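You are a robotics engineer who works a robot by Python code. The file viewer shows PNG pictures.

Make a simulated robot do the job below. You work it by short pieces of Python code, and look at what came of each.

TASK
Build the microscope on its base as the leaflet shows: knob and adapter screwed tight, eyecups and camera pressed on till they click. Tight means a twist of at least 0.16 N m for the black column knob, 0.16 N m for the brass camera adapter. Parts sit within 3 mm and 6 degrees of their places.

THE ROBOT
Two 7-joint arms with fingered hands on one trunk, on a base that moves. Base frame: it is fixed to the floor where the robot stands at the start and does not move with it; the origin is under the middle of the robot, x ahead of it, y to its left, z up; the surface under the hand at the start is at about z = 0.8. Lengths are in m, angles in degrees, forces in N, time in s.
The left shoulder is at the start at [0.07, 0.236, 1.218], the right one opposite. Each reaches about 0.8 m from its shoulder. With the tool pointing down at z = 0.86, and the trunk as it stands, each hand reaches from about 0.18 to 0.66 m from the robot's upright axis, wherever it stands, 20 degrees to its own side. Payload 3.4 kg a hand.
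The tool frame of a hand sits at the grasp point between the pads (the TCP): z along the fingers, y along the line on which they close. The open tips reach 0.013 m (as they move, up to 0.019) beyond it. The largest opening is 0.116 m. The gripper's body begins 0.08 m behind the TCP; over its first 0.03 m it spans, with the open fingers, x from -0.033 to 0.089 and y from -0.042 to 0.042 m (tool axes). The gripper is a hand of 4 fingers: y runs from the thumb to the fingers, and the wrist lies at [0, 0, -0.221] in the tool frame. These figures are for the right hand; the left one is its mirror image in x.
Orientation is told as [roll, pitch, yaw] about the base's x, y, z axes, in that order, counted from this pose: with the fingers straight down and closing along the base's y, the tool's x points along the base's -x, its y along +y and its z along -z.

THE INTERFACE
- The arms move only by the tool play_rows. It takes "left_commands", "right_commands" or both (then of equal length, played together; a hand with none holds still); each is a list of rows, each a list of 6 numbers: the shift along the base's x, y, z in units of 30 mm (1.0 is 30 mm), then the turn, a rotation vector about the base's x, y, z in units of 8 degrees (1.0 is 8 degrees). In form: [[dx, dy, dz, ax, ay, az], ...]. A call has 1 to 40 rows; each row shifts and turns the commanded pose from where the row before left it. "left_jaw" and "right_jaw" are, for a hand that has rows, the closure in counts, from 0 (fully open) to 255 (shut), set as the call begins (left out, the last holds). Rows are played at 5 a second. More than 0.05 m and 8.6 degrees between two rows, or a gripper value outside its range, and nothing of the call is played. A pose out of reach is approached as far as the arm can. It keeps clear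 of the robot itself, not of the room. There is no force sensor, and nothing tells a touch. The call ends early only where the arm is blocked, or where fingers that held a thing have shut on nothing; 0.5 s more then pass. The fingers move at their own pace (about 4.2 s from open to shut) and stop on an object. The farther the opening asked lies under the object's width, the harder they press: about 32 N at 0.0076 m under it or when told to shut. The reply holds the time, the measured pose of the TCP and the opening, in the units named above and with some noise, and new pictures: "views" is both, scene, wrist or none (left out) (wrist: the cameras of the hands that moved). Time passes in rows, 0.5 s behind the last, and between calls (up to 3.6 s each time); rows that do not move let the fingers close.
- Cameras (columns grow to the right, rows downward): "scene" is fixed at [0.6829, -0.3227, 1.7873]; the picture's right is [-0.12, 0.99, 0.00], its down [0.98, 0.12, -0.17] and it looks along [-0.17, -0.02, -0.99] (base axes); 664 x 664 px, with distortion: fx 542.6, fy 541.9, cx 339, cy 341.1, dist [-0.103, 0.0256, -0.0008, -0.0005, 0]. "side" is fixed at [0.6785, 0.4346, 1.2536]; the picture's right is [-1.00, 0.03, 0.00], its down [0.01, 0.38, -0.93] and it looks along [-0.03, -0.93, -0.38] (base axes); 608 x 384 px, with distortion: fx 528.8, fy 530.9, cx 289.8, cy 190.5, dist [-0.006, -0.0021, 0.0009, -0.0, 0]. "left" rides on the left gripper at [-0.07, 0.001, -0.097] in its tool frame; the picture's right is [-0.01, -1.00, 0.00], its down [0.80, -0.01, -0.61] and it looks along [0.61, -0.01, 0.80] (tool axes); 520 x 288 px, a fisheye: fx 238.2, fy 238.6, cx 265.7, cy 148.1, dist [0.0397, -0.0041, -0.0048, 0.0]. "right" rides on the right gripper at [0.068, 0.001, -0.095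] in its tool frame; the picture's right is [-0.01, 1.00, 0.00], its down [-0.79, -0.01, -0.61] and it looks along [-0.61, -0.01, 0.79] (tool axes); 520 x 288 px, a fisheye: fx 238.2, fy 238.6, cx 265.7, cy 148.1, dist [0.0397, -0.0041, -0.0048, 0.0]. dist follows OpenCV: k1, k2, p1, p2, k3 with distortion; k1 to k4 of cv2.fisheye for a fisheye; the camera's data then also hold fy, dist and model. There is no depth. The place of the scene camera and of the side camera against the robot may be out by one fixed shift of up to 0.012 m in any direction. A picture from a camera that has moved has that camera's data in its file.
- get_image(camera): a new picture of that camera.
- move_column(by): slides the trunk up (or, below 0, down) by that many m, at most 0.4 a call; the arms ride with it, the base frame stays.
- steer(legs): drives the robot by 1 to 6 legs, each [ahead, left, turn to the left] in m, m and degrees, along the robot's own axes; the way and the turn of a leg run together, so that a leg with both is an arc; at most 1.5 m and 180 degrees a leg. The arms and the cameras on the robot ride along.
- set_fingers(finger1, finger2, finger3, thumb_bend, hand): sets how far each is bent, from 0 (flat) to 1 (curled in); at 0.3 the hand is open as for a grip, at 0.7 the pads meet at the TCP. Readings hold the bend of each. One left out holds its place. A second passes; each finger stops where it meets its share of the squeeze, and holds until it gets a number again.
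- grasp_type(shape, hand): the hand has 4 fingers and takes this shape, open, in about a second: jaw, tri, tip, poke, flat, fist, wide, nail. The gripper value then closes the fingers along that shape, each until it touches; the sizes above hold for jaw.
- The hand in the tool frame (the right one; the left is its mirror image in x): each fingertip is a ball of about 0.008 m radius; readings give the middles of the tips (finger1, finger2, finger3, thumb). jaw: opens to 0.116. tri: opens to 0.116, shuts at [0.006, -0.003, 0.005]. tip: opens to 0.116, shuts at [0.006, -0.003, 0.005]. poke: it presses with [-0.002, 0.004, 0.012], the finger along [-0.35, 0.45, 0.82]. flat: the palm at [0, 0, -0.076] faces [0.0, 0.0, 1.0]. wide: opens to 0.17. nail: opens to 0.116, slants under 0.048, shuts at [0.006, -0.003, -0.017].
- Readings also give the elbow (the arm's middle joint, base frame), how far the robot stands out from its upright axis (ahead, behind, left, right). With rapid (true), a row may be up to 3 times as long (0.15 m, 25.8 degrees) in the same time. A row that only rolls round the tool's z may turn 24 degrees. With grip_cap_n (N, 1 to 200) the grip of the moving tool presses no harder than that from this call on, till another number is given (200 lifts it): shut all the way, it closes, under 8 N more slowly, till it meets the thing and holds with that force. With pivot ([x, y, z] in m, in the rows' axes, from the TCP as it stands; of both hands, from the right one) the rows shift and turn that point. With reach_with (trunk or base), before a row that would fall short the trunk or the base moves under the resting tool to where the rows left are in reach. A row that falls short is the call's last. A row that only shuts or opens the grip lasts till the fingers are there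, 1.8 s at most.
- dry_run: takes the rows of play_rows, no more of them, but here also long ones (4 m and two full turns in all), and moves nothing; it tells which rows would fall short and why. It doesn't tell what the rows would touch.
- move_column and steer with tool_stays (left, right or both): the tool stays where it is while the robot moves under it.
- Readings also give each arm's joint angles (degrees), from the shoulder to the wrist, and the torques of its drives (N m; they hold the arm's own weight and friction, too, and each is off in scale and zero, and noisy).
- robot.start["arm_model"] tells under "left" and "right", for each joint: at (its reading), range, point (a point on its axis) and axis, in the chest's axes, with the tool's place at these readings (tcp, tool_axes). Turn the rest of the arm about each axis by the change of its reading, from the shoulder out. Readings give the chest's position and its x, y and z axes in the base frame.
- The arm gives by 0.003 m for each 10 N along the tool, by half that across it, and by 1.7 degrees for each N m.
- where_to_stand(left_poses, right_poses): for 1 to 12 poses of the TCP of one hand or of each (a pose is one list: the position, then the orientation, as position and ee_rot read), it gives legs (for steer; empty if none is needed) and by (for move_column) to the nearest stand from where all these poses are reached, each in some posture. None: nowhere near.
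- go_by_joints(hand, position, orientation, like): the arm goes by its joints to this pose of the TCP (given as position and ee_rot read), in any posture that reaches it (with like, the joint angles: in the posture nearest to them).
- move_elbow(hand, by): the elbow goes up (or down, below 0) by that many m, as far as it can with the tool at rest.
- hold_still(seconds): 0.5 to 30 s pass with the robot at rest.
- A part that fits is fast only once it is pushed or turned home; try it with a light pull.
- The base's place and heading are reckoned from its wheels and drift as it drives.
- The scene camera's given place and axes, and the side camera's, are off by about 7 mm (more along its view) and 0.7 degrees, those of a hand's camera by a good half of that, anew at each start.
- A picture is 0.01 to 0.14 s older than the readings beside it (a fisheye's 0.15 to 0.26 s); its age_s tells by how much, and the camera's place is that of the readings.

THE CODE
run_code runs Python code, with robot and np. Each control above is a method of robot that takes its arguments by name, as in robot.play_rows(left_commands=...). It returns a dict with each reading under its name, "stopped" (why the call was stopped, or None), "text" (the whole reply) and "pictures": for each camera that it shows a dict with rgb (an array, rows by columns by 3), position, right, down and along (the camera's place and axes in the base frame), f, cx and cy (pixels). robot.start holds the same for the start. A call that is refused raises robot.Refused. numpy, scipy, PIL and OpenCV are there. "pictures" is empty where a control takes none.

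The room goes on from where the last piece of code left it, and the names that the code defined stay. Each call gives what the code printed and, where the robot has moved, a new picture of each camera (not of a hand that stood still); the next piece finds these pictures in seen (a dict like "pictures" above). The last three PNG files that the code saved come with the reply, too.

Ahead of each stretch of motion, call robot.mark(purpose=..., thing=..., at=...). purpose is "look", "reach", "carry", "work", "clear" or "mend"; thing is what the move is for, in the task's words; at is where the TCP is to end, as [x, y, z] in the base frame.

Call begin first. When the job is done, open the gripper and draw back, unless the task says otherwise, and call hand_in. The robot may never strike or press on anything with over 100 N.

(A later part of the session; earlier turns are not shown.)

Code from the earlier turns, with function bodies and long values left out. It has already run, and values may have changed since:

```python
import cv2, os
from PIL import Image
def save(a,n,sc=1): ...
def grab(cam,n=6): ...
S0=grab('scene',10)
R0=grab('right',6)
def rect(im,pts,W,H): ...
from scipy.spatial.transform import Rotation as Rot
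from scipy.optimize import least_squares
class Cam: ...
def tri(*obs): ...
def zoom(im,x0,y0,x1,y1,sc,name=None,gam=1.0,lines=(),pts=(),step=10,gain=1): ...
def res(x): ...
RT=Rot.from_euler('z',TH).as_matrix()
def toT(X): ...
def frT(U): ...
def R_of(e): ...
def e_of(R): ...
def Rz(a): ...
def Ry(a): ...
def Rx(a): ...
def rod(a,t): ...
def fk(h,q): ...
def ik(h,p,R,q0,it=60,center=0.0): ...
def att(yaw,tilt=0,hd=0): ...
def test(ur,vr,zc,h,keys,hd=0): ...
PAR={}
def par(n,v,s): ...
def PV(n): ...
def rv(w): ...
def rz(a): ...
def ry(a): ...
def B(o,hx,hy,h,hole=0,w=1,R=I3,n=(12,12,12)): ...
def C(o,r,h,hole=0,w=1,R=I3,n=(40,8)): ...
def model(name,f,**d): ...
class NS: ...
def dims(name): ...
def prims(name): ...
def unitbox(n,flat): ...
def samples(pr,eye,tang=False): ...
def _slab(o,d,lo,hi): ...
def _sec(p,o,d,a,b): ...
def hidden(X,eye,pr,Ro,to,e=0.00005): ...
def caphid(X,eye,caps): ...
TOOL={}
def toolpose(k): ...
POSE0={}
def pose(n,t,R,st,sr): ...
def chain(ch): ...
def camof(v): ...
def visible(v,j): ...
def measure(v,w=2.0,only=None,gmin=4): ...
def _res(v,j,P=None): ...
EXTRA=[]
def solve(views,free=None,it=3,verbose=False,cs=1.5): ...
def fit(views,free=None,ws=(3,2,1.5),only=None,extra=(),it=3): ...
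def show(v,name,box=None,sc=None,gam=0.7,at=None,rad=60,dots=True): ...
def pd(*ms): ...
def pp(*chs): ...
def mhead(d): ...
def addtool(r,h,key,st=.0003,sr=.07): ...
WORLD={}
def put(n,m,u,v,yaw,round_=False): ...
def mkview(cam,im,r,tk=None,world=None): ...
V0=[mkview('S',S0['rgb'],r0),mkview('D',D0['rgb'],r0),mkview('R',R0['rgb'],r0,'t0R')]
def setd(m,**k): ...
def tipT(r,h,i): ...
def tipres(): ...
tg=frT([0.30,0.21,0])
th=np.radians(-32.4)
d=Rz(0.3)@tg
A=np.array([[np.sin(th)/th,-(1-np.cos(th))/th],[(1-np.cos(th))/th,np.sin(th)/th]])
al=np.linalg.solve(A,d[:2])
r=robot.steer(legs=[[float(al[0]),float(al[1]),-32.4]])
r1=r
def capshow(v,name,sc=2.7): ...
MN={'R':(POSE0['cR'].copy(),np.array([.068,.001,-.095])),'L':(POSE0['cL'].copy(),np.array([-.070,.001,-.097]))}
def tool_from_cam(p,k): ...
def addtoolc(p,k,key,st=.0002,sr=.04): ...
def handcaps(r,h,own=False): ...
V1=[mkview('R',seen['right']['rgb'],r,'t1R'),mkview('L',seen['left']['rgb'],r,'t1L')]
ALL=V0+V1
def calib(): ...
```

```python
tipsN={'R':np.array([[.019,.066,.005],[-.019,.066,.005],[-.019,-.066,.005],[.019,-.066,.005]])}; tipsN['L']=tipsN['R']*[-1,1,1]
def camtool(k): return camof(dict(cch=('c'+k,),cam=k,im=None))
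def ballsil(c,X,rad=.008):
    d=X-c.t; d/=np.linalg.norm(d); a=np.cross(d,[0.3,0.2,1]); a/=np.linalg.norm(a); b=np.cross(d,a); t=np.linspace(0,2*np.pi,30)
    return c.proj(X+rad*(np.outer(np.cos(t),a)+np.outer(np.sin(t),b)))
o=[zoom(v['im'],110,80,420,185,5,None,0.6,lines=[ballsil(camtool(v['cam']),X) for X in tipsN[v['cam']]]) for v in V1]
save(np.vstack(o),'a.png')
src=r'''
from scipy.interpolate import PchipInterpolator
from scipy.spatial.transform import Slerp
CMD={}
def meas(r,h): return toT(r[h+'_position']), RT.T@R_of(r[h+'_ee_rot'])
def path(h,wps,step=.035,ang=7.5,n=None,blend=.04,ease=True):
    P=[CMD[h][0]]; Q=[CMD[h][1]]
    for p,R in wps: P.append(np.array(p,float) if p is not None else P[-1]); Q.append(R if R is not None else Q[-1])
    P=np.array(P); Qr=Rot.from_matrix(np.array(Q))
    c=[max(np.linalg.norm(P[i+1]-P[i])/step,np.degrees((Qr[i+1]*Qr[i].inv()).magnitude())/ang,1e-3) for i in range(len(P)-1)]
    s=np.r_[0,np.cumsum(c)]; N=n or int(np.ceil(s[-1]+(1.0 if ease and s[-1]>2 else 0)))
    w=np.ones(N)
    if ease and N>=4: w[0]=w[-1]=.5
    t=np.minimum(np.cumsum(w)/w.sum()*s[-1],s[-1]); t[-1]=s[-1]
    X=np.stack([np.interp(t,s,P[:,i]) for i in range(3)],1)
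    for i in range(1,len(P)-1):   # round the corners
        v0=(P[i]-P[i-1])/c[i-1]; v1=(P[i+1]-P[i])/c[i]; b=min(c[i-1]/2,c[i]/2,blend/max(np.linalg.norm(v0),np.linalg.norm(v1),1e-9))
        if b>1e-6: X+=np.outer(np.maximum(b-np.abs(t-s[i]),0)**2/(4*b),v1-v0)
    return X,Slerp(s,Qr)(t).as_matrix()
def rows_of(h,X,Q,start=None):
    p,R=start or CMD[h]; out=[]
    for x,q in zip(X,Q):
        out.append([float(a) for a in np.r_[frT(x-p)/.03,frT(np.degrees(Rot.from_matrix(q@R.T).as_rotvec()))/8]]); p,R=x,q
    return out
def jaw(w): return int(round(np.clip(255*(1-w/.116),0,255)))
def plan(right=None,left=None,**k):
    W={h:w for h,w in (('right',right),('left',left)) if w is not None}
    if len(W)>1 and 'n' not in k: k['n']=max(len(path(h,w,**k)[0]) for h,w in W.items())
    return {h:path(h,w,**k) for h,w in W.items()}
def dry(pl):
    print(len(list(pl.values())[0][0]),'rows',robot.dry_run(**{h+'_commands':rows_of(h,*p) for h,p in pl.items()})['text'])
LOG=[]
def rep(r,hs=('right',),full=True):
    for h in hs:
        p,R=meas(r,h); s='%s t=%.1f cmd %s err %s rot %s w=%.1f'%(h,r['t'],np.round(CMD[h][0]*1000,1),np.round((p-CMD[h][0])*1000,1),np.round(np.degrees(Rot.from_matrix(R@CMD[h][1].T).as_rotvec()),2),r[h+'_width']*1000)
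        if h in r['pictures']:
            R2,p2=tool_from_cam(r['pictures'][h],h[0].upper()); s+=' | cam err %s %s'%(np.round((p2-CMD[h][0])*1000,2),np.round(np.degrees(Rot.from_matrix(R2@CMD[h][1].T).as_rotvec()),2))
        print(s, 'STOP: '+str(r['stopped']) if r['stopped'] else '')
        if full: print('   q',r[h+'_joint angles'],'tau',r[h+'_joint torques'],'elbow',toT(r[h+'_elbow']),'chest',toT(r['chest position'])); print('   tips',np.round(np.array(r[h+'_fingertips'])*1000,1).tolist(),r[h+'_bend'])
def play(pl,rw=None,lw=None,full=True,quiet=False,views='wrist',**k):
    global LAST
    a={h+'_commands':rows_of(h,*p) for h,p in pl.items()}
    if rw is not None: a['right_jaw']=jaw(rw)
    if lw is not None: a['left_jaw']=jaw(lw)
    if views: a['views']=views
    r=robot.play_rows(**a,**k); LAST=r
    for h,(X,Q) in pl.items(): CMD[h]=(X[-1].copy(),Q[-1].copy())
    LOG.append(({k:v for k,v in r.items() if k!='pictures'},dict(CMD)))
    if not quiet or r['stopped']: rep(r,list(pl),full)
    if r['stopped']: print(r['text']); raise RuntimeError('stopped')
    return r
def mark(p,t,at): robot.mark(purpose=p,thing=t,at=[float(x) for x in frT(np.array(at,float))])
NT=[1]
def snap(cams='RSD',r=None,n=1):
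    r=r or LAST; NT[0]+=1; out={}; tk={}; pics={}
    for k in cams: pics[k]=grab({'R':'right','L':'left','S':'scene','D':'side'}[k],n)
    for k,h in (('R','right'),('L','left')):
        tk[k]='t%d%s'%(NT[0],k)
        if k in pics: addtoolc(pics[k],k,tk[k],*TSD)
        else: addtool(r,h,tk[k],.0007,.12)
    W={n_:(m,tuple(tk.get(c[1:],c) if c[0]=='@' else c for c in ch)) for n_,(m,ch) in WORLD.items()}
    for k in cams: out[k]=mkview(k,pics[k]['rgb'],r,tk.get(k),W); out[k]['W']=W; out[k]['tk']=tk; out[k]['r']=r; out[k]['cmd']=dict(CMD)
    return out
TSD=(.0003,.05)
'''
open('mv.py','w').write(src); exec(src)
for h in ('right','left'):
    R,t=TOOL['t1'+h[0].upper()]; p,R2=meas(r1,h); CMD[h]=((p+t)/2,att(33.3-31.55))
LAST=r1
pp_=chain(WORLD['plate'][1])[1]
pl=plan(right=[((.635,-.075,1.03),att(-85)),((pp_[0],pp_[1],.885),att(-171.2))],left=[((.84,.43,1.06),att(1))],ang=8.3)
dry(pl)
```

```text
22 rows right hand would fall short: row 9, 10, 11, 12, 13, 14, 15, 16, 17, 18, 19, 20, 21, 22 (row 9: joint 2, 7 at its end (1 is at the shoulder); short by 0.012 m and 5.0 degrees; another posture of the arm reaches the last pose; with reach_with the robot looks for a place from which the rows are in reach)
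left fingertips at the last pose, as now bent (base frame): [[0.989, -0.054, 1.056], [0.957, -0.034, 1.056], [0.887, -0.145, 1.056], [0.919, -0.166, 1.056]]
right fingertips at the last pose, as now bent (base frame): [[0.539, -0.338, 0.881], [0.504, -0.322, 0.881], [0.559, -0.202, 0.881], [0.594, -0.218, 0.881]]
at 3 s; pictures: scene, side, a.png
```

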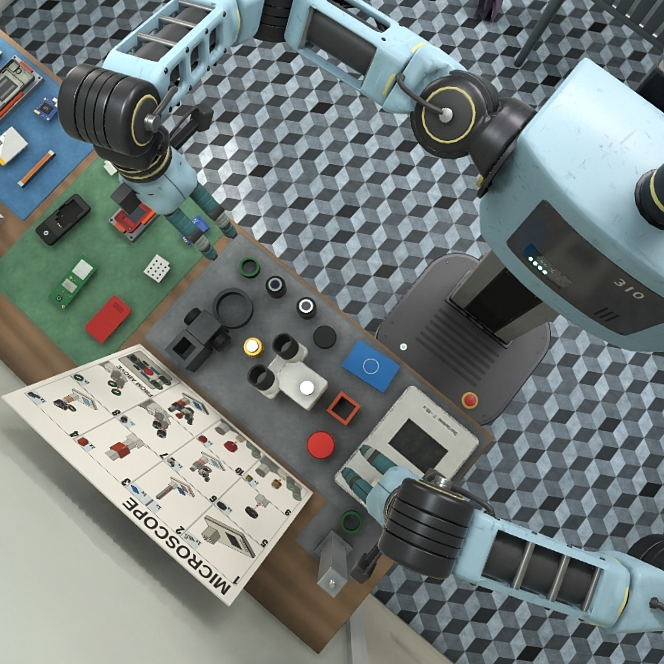

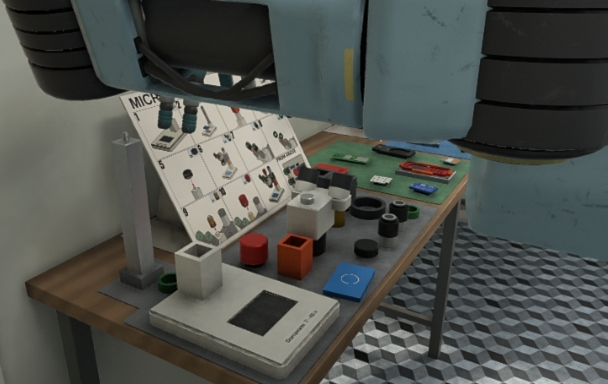

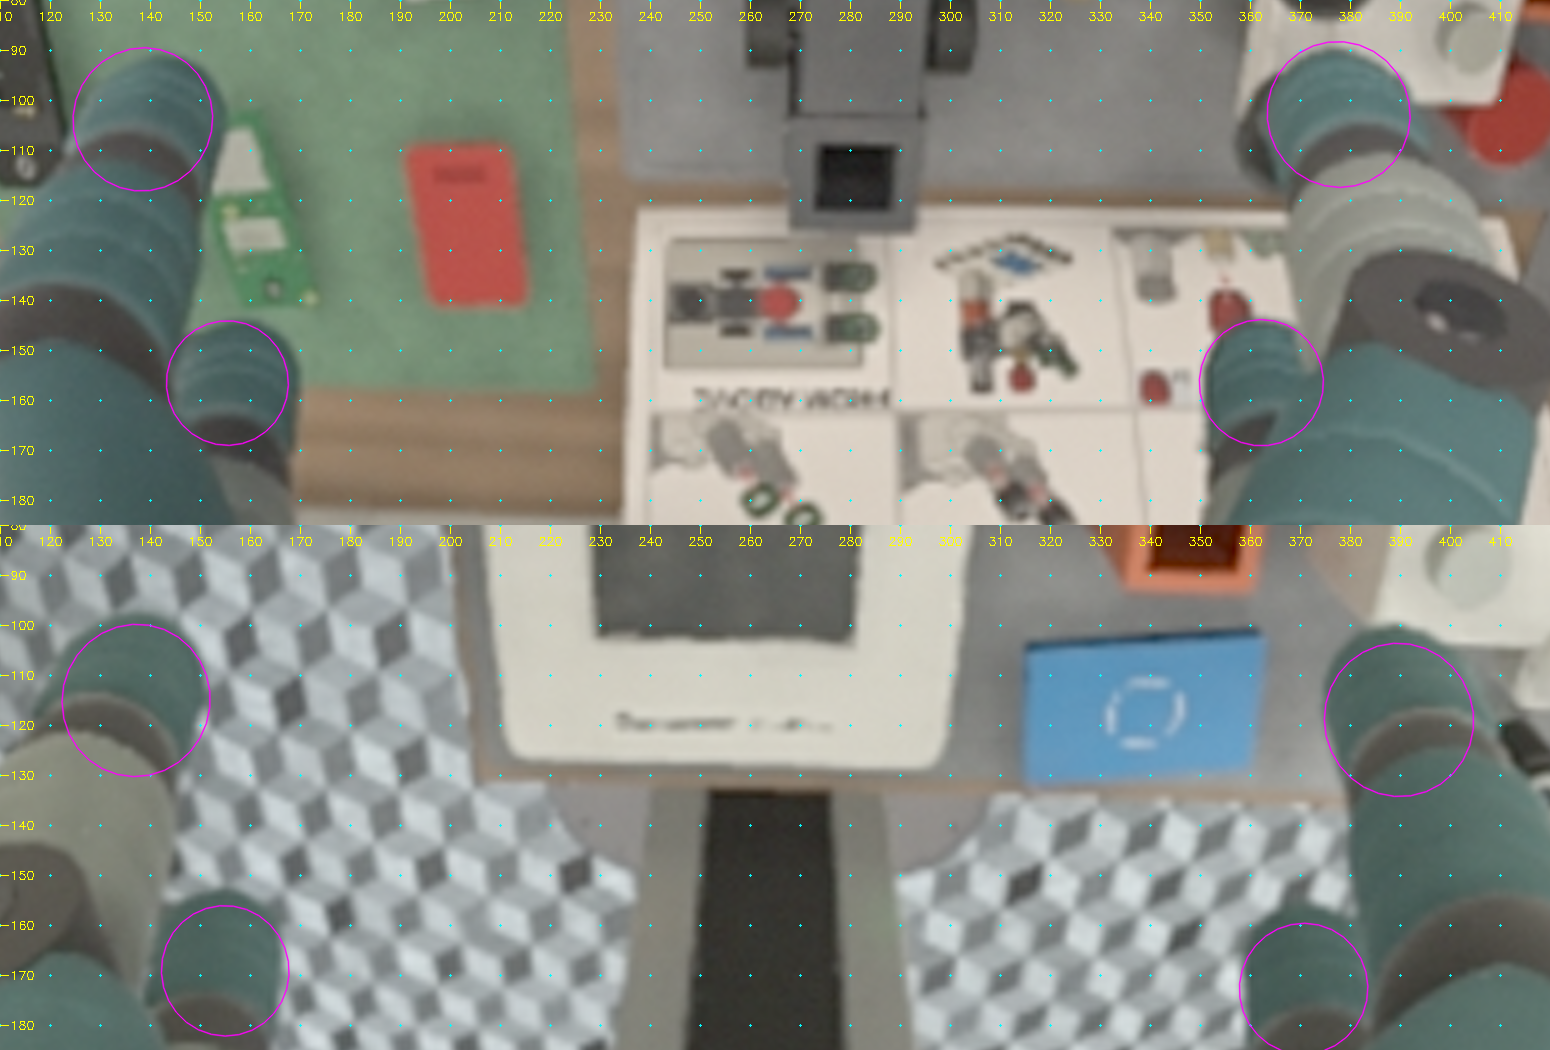

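```python
tipPx={'R':np.array([(377.3,104),(363,157.5),(157.5,156.7),(140.3,104.7)]),'L':np.array([(136,113),(154.5,165.8),(372,168),(390.5,115.3)])}
for k in 'RL': EXTRA.append((['c'+k],lambda k=k:(camtool(k).proj(tipsN[k])-tipPx[k]).ravel()/1.0))
solve(ALL,it=3,verbose=True); calib(); pp(('tab',),*[WORLD[k][1] for k in ('base','plate','cup2','col')])
src=r'''
def sdf(X,m,ch):
    Ro,to=chain(ch); best=np.full(len(X),9.)
    for p in prims(m):
        if p['h']==0: continue
        o=(X-(to+Ro@p['o']))@(Ro@p['R']); dz=np.abs(o[:,2]-p['h']/2)-p['h']/2
        q=np.c_[np.abs(o[:,0])-p['hx'],np.abs(o[:,1])-p['hy'],dz] if p['k']=='b' else np.c_[np.hypot(o[:,0],o[:,1])-p['r'],dz]
        best=np.minimum(best,np.linalg.norm(np.maximum(q,0),axis=1)+np.minimum(q.max(1),0))
    return best
def tipz(w): return .005+.006*(1-((w-.058)/.058)**2)
def handsph(h,w):
    sx=1 if h=='right' else -1; S=[]; N=[]
    def seg(a,b,r0,r1,n,name):
        for s in np.linspace(0,1,n): S.append(np.r_[np.array(a)*(1-s)+np.array(b)*s,r0*(1-s)+r1*s]); N.append(name)
    for bx in (.019,-.019):
        for sy in (1,-1):
            tip=np.array([bx,sy*(w/2+.008),tipz(w)]); k1=tip+[0,sy*.001,-.02]; b=np.array([bx,sy*.028,-.083]); d=np.linalg.norm(k1-b)
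            k2=(k1+b)/2+[0,sy*max(np.sqrt(max(.039**2-d*d/4,0)),.008),.004]
            seg(tip,k1,.008,.0085,4,'tip'); seg(k1,k2,.009,.011,5,'mid'); seg(k2,b,.012,.012,5,'prox')
    for x in (-.018,0,.018):
        for z in (-.091,-.11): seg([x,-.027,z],[x,.027,z],.015,.015,5,'palm')
    seg([0,0,-.14],[0,0,-.19],.035,.04,3,'neck'); seg([0,0,-.221],[0,0,-.221],.055,.055,1,'wrist'); seg([sx*.04,0,-.108],[sx*.074,0,-.1],.012,.019,4,'cam'); seg([-sx*.042,0,-.095],[-sx*.045,0,-.112],.01,.01,2,'fin')
    return np.array(S),N
def clear(pl,w,skip=(),lim=.02,held=None):
    for h,(X,Q) in pl.items():
        S,N=handsph(h,w[h] if isinstance(w,dict) else w)
        for n_,(m,ch) in WORLD.items():
            if ch[0]=='@'+h[0].upper():
                R,t=chain(ch[1:]); P=samples(prims(m),np.array([1,0,0.]))@R.T+t; S=np.vstack([S,np.c_[P,0*P[:,0]]]); N=N+['held']*len(P)
        X=np.vstack([CMD[h][0],X]); Qs=Slerp(np.arange(len(X)),Rot.from_matrix(np.concatenate([[CMD[h][1]],Q]))); tt=np.arange(0,len(X)-.99,.25)
        P=np.concatenate([S[:,:3]@Qs(t).as_matrix().T+[np.interp(t,np.arange(len(X)),X[:,i]) for i in range(3)] for t in tt]); rr=np.tile(S[:,3],len(tt))
        out=[]
        for n_,(m,ch) in list(WORLD.items())+[('table',(None,'x'))]:
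            if n_ in skip or ch[0][0]=='@': continue
            d=(P[:,2]-PV('tab')[2] if m is None else sdf(P,m,ch))-rr
            isheld=np.tile(np.array(N)=='held',len(tt))
            for sel in (isheld,~isheld):
                if not sel.any(): continue
                i=np.where(sel,d,9).argmin()
                if d[i]<lim: out.append('%s-%s %.1fmm@%.1f'%(n_,N[i%len(N)],d[i]*1000,tt[i//len(N)]))
        print(h,'clear:',out)
def wp(n): return chain(WORLD[n][1])[1]
def wyaw(n): return Rot.from_matrix(chain(WORLD[n][1])[0]).as_euler('zyx',degrees=True)[0]
'''
open('cl.py','w').write(src); exec(src)
p=wp('plate')
pl=plan(right=[((.632,-.06,1.04),att(100)),((p[0],p[1],.875),att(180+wyaw('plate')))],left=[((.84,.43,1.075),att(1))],ang=8.3)
clear(pl,.116); dry(pl)
```

```text
n 10405 median |r| 0.3 outl 0.01
cS [-10.56   1.6   -1.83   0.31   0.     1.11] [0.63 0.58 0.76 0.03 0.04 0.07]
cD [-14.76  -9.86  -4.95   0.15   0.27   0.2 ] [0.98 0.9  0.49 0.02 0.03 0.07]
cR [  6.07   2.73 -10.46  -0.18  -0.49  -0.72] [0.35 0.36 0.37 0.04 0.04 0.07]
cL [-3.37 -2.37  1.63 -0.32  0.14 -0.37] [0.35 0.35 0.35 0.05 0.06 0.08]
drift0 [-5.3  -8.42  0.    0.    0.    0.58] [0.43 0.71 0.   0.   0.   0.05]
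('tab',) [  0.     0.   801.09] [-0.  0.  0.] sd [0.   0.   0.47 0.   0.   0.  ]
('tab', 'p_base') [772.92 233.4  801.09] [-0.    0.    1.19] sd [0.39 0.37 0.   0.   0.   0.08]
('tab', 'p_plate') [608.18  74.04 801.09] [-0.    0.    8.82] sd [0.34 0.32 0.   0.   0.   0.12]
('tab', 'p_cup2') [837.99 228.9  801.09] [-0.  0.  0.] sd [0.43 0.41 0.   0.   0.   0.  ]
('tab', 'p_col') [892.78 235.47 799.89] [-0.    0.    1.88] sd [0.43 0.42 0.29 0.   0.   0.22]
right clear: []
left clear: []
24 rows every row is in reach
left fingertips at the last pose, as now bent (base frame): [[0.989, -0.054, 1.07], [0.957, -0.033, 1.07], [0.887, -0.145, 1.07], [0.919, -0.165, 1.069]]
right fingertips at the last pose, as now bent (base frame): [[0.537, -0.337, 0.872], [0.503, -0.322, 0.872], [0.558, -0.202, 0.872], [0.592, -0.217, 0.872]]
at 3 s; pictures: scene, side
```

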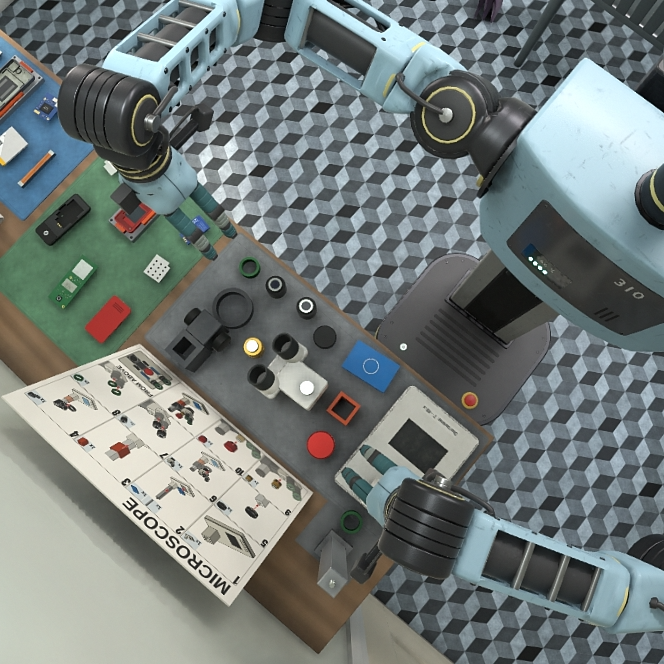

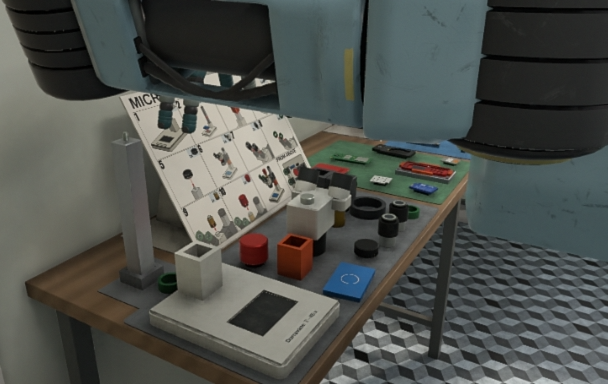

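```python
mark('reach','blue stage plate',(p[0],p[1],.817))
r=play(pl,rw=.101,lw=.038)
V2=snap('RLSD')
fit([V2['R'],V2['L']],['t%dR'%NT[0],'t%dL'%NT[0]],ws=(2,))
capshow(V2['R'],'a.png'); capshow(V2['L'],'b.png')
```

```text
right t=9.2 cmd [608.2  74.  875. ] err [-4.9  0.5  1.7] rot [-0.18 -0.13 -0.32] w=102.1 | cam err [-4.17  1.1   1.86] [-0.03 -0.04 -0.25] 
   q [39.4, 49.5, -65.6, 133.4, -124.3, 98.3, -22.5] tau [7.64, 2.41, 4.17, 2.66, 0.04, 0.04, -0.05] elbow [ 0.5046 -0.2102  1.0699] chest [0.2905 0.2082 1.2168]
   tips [[19.2, 58.0, 4.8], [-18.6, 58.5, 5.1], [-18.5, -58.4, 5.7], [18.8, -58.3, 4.6]] [0.35, 0.35, 0.35, 0.35]
left t=9.2 cmd [ 840.  430. 1075.] err [-1.2  1.7 -1.3] rot [-0.1  0.2  0.2] w=37.2 | cam err [-2.28  1.32 -1.15] [-0.07  0.28  0.23] 
   q [93.4, 36.0, -80.5, 75.3, -90.2, 101.9, -51.0] tau [17.11, -1.3, 8.36, 0.5, 0.08, 0.04, 0.0] elbow [0.5841 0.5928 1.236 ] chest [0.2905 0.2082 1.2168]
   tips [[-18.9, 27.5, 4.3], [18.8, 27.1, 4.5], [19.4, -27.2, 5.4], [-19.6, -26.9, 4.9]] [0.57, 0.57, 0.57, 0.57]
n 1706 median |r| 0.55 outl 0.11
at 9 s; pictures: scene, right, left, side, a.png, b.png
```

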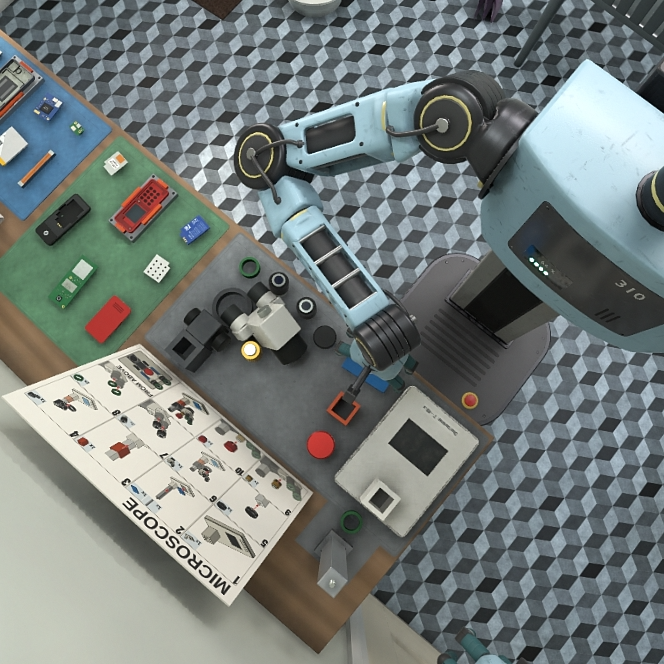

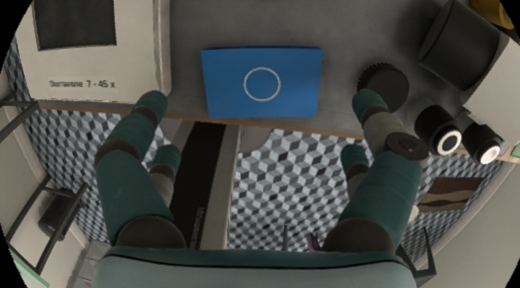

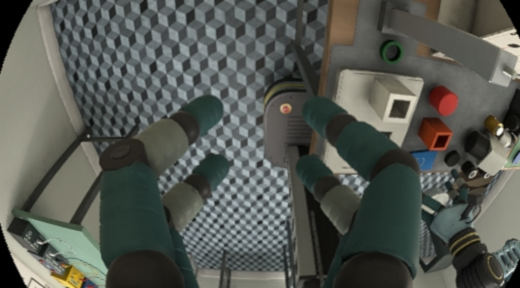

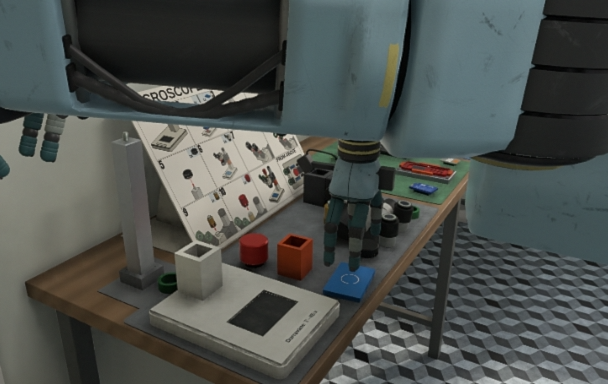

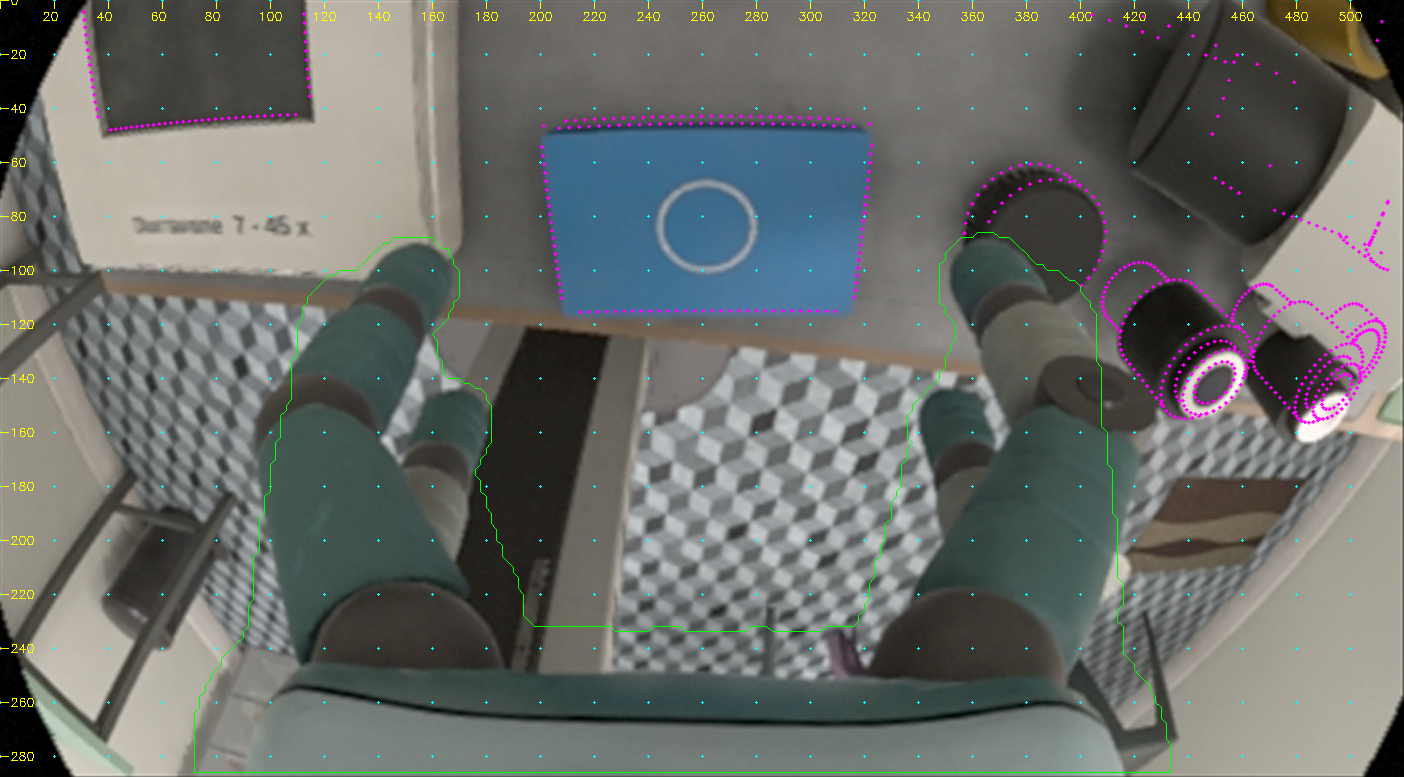

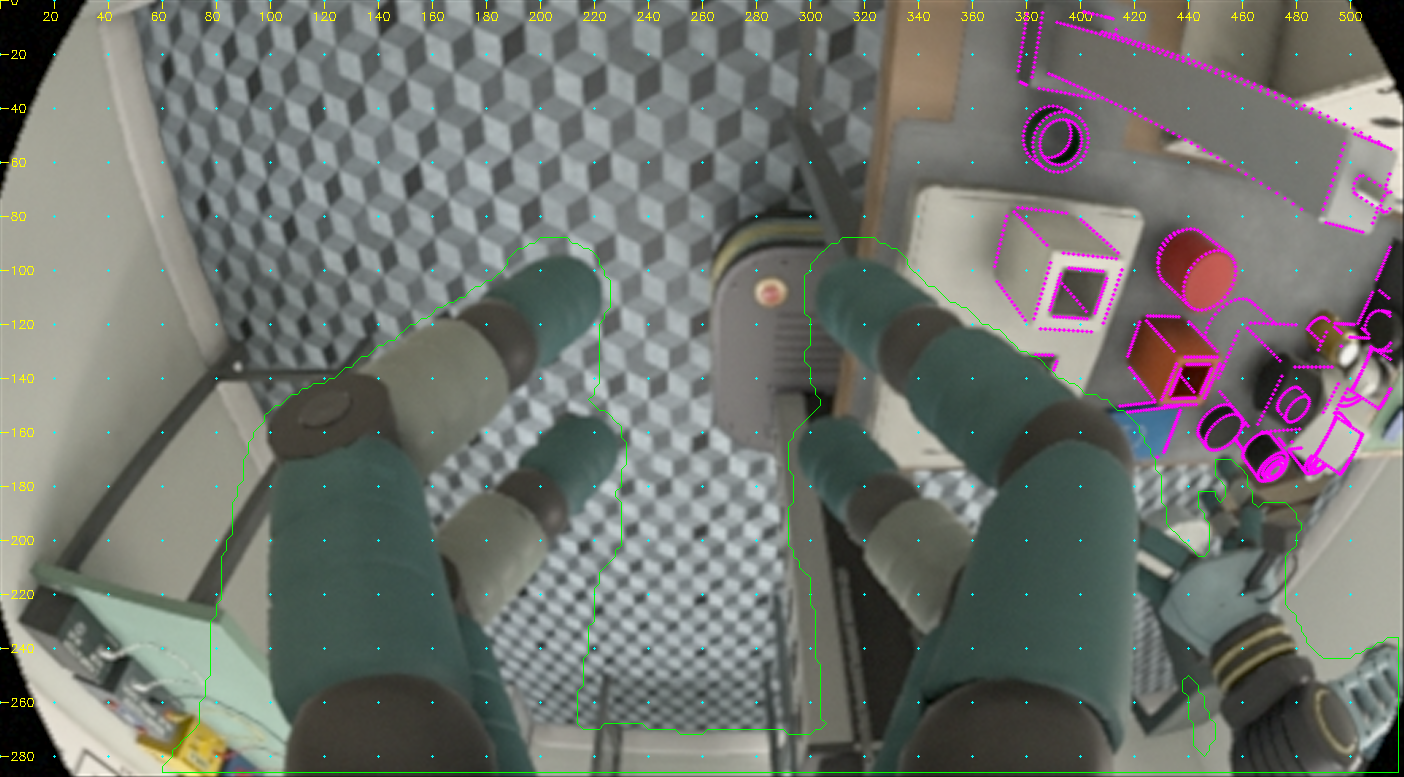

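```python
print(LAST['text'])
zoom(V2['S']['im'],170,245,350,385,8,'a.png',gam=.65)
zoom(V2['D']['im'],290,140,430,290,8,'b.png',gam=.6)
zoom(V2['L']['im'],420,90,520,210,9,'c.png',gam=.6)
```

```text
t: 9.2
left_position: [0.9381, -0.0997, 1.0737]
left_ee_rot: [-0.1, 0.2, -32.1]
left_width: 0.0372
left_shape: jaw
left_bend: [0.57, 0.57, 0.57, 0.57]
left_fingertips: [[-0.0189, 0.0275, 0.0043], [0.0188, 0.0271, 0.0045], [0.0194, -0.0272, 0.0054], [-0.0196, -0.0269, 0.0049]]
left_joint angles: [93.4, 36.0, -80.5, 75.3, -90.2, 101.9, -51.0]
left_joint torques: [17.11, -1.3, 8.36, 0.5, 0.08, 0.04, 0.0]
left_elbow: [0.8137, 0.1748, 1.236]
right_position: [0.5451, -0.2689, 0.8767]
right_ee_rot: [0.2, 0.1, 155.2]
right_width: 0.1021
right_shape: jaw
right_bend: [0.35, 0.35, 0.35, 0.35]
right_fingertips: [[0.0192, 0.058, 0.0048], [-0.0186, 0.0585, 0.0051], [-0.0185, -0.0584, 0.0057], [0.0188, -0.0583, 0.0046]]
right_joint angles: [39.4, 49.5, -65.6, 133.4, -124.3, 98.3, -22.5]
right_joint torques: [7.64, 2.41, 4.17, 2.66, 0.04, 0.04, -0.05]
right_elbow: [0.3063, -0.4527, 1.0699]
left joints allow a turn about the tool's z of: [120.0, -220.0]
right joints allow a turn about the tool's z of: [210.0, -160.0]
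trunk travel left (down, up): [-0.724, 0.216]
robot x, y, heading: [0.3528, 0.0171, -31.4]
stands out: [0.653, 0.263, 0.444, 0.497]
chest position: [0.3571, 0.0145, 1.2168]
chest axes: [[0.8516, -0.5241, -0.0027], [0.5241, 0.8516, 0.0], [0.0023, -0.0014, 1.0]]
at 9 s; pictures: a.png, b.png, c.png
```

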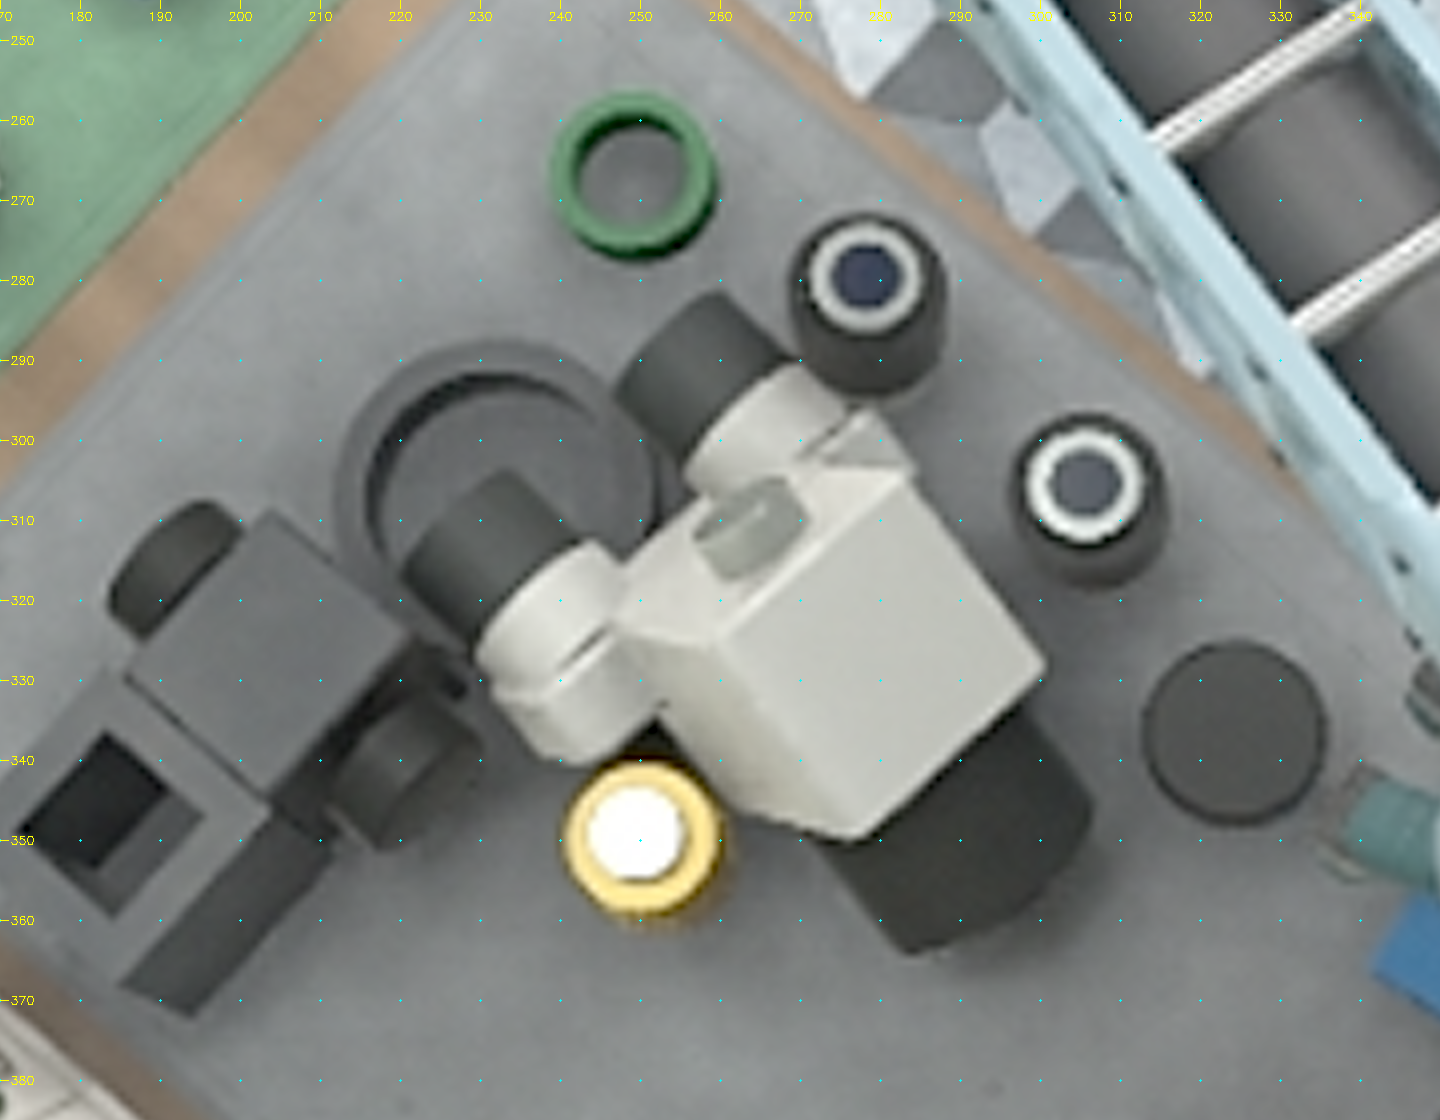

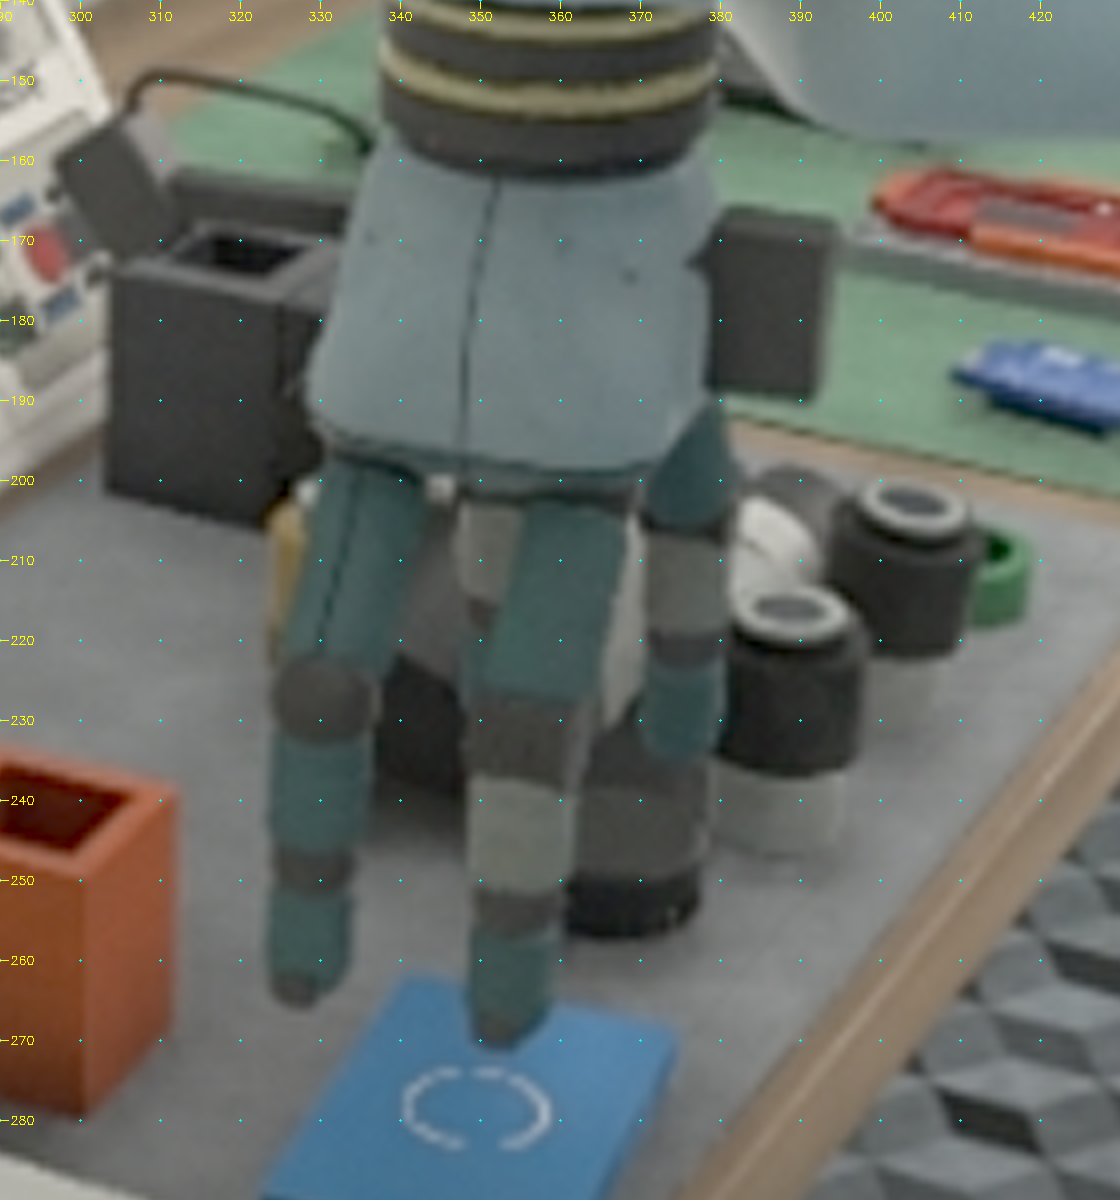

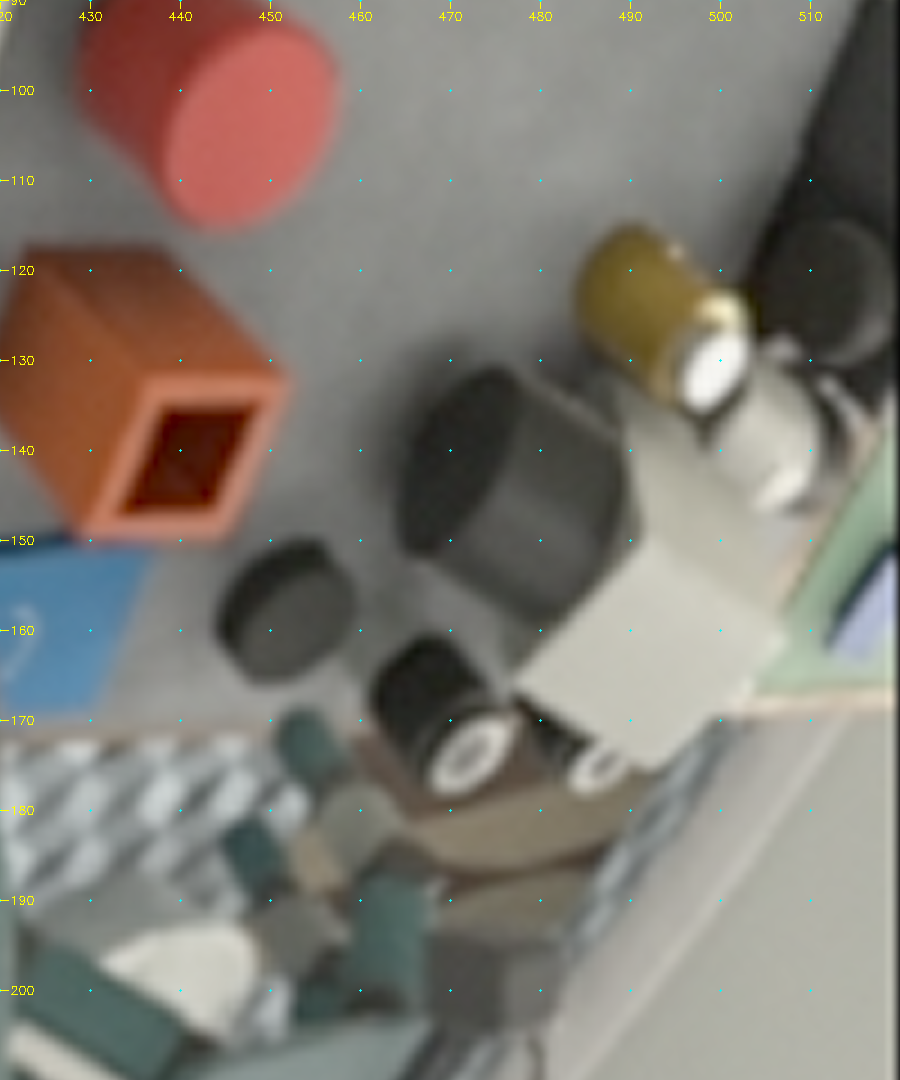

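```python
d=r1['pictures']['scene']['rgb'].astype(np.float32); d0=S0['rgb']
g=(d[300:450,230:370].mean((0,1))/d0[300:450,230:370].mean((0,1))); print(g)
zoom(128+4*(d/g-d0),230,300,370,450,6,'c.png')
Sc=camof(V2['S']); Lc=camof(V2['L']); Rc=camof(V2['R']); hd=dims('head')
pts=[(Sc,(hd.x1,hd.w,hd.z1),(301.5,328.5)),(Sc,(hd.x1,-hd.w,hd.z1),(276.5,351)),(Sc,(hd.x1,-hd.w,hd.z2),(257.5,326)),(Sc,(hd.x1,hd.w,hd.z2),(283,303)),(Sc,(hd.tx,hd.ty,hd.tz),(253,288)),(Sc,(hd.tx,-hd.ty,hd.tz),(227,310.5)),
(Lc,(hd.x1,hd.w,hd.z1),(476.5,165)),(Lc,(hd.x1,-hd.w,hd.z1),(491.5,149)),(Lc,(hd.x1,-hd.w,hd.z2),(508,160.5)),(Lc,(hd.x1,hd.w,hd.z2),(492.5,176)),(Lc,(0,0,0),(471,141.5))]
f=lambda x:np.concatenate([c.proj(x[:3]+Rz(x[3])@Rx(x[5])@Ry(x[4])@np.array(P))-q for c,P,q in pts])
s=least_squares(f,[.71,-.02,.825,105,-60,0]); print(s.x,s.fun); x=s.x
pose('p_head2',x[:3]-[0,0,PV('tab')[2]],Rz(x[3])@Rx(x[5])@Ry(x[4]),.01,5); WORLD['head']=('head',('tab','p_head2'))
def reput(n,key,u,v,yaw=0,sy=0):
    pose(key,[u,v,0],Rz(yaw),[.01,.01,0],[0,0,sy]); WORLD[n]=(WORLD[n][0],('tab',key))
a=Sc.onz((249.5,349),.8455); reput('adp','p_adp2',a[0],a[1]); a=Sc.onz((278.1,279.4),.855); reput('ep1','p_ep1b',a[0],a[1]); a=wp('car'); reput('car','p_car2',a[0],a[1],wyaw('car'),3)
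for v in V2.values(): v['objs']=list(WORLD.values()); v['meas']={}
V2['D']['mask']=[(0,0,608,170)]
for k in ('t2R','t2L'): PV(k)[:]=0
fit(list(V2.values()),None,ws=(3,2,1.5),extra=ALL)
calib(); pp(('tab',),*[w[1] for w in WORLD.values()]); print(PV('t2R'),PV('t2L'))
R,t=chain(WORLD['head'][1]); print(Rot.from_matrix(R).as_euler('ZXY',degrees=True)); pd('head','car','ep','plate','base')
P=samples(prims('head'),np.array([1,0,0.]))@R.T+t; print('lowest',P[P[:,2].argmin()],[ (n,round(sdf(P,*WORLD[n]).min()*1000,1)) for n in ('car','adp','ep1','ep2')])
show(V2['S'],'a.png',(170,245,350,385)); show(V2['R'],'b.png')
```

```text
[0.8878 0.8895 0.8892]
[  0.6847  -0.043    0.8238  87.0095 -58.5741 -11.1485] [-0.5635  0.1595  0.5589 -0.3621  0.0019 -0.2232 -0.6995  0.7496  0.086   0.0125  0.0776 -0.1606 -0.1957  0.5909  0.0699  0.2021  0.002   0.268  -0.0529
  0.2058 -0.434  -0.7347]
n 16039 median |r| 0.31 outl 0.01
cS [-10.45   1.67  -1.9    0.31   0.04   1.07] [0.48 0.44 0.58 0.02 0.03 0.05]
cD [-15.02  -9.46  -4.89   0.15   0.26   0.15] [0.69 0.6  0.4  0.02 0.02 0.05]
cR [  6.55   3.04 -10.69  -0.16  -0.45  -0.65] [0.23 0.23 0.31 0.03 0.04 0.05]
cL [-3.21 -2.33  1.78 -0.27  0.19 -0.31] [0.31 0.31 0.32 0.04 0.04 0.06]
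drift0 [-5.6  -8.29  0.    0.    0.    0.61] [0.33 0.59 0.   0.   0.   0.04]
('tab',) [  0.     0.   801.18] [-0.  0.  0.] sd [0.   0.   0.35 0.   0.   0.  ]
('tab', 'p_base') [772.48 233.32 801.18] [-0.    0.    1.18] sd [0.27 0.25 0.   0.   0.   0.05]
('tab', 'p_col') [892.39 235.34 800.18] [-0.    0.    1.67] sd [0.3  0.3  0.2  0.   0.   0.15]
('tab', 'p_hold') [892.12 235.5  801.18] [-0.   0.   1.1] sd [0.31 0.31 0.   0.   0.   0.24]
('tab', 'p_collar') [699.23  88.13 801.18] [-0.    0.    4.06] sd [0.2  0.19 0.   0.   0.   0.14]
('tab', 'p_plate') [607.55  74.13 801.18] [-0.    0.    8.82] sd [0.21 0.19 0.   0.   0.   0.08]
('tab', 'p_car2') [ 805.44 -185.49  801.18] [-0.    0.    0.88] sd [0.26 0.24 0.   0.   0.   0.08]
('tab', 'p_knob') [623.9  -22.75 801.18] [-0.  0.  0.] sd [0.2  0.19 0.   0.   0.   0.  ]
('tab', 'p_ep1b') [ 606.27 -148.2   801.18] [-0.  0.  0.] sd [0.24 0.23 0.   0.   0.   0.  ]
('tab', 'p_ep2') [608.43 -79.6  801.18] [-0.  0.  0.] sd [0.2  0.19 0.   0.   0.   0.  ]
('tab', 'p_cup1') [ 617.07 -217.56  801.18] [-0.  0.  0.] sd [0.27 0.24 0.   0.   0.   0.  ]
('tab', 'p_cup2') [837.5  228.77 801.18] [-0.  0.  0.] sd [0.29 0.28 0.   0.   0.   0.  ]
('tab', 'p_adp2') [ 730.63 -103.14  801.18] [-0.  0.  0.] sd [0.22 0.22 0.   0.   0.   0.  ]
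('tab', 'p_cam') [772.33  99.43 801.18] [-0.  0.  0.] sd [0.23 0.24 0.   0.   0.   0.  ]
('tab', 'p_head2') [684.19 -40.95 825.57] [59.38 -8.64 98.39] sd [0.21 0.22 0.22 0.1  0.14 0.08]
('tab', 'p_leaf') [866.   -66.   801.18] [-0.  0.  1.] sd [0. 0. 0. 0. 0. 0.]
[ 0.0003 -0.     -0.0002  0.0003 -0.0007 -0.0004] [-0.     -0.      0.     -0.0009  0.0001 -0.0005]
[ 86.8646 -11.6076 -59.0604]
head r=28.01(0.08) z1=39.99(0.12) x0=-39.92(0.47) x1=33.53(0.25) w=28.62(0.09) z2=94.02(0.14) sx=11.69(0.21) sr=11.35(0.06) sh=10.75(0.17) bx=-43.77(0.39) bz=72.43(0.43) ba=18.25(0.35) bw=51.40(0.20) bh=18.10(0.58) tx=-63.79(0.21) ty=31.90(0.05) tz=122.76(0.13) tl=25.63(0.08) tr=17.76(0.05) ti=17.22(0.08) t=33.40(0.19)
car a=24.82(0.04) h=64.12(0.13) i=14.85(0.05) bx=-74.92(0.12) bw=21.53(0.08) bh=63.14(0.16) kx=-50.11(0.19) ky=26.12(0.24) kz=37.00(0.33) kr=17.23(0.17) kh=15.31(0.28) rx=-110.10(0.10) ro=36.87(0.05) rh=18.87(0.12) ri=29.08(0.06)
ep r0=13.31(0.14) z1=21.65(0.12) r1=17.42(0.03) z2=49.82(0.14) r2=12.12(0.04) z3=53.97(0.10) r3=7.82(0.04)
plate a=29.02(0.04) b=45.06(0.06) h=8.54(0.09)
base h=21.58(0.09) so=23.10(0.03) si=14.88(0.03) sh=84.73(0.10) px=-109.81(0.09) pa=28.90(0.04) pb=44.84(0.05)
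lowest [ 0.6394 -0.1326  0.8011] [('car', np.float64(0.0)), ('adp', np.float64(3.6)), ('ep1', np.float64(3.7)), ('ep2', np.float64(23.8))]
at 9 s; pictures: c.png, a.png, b.png
```

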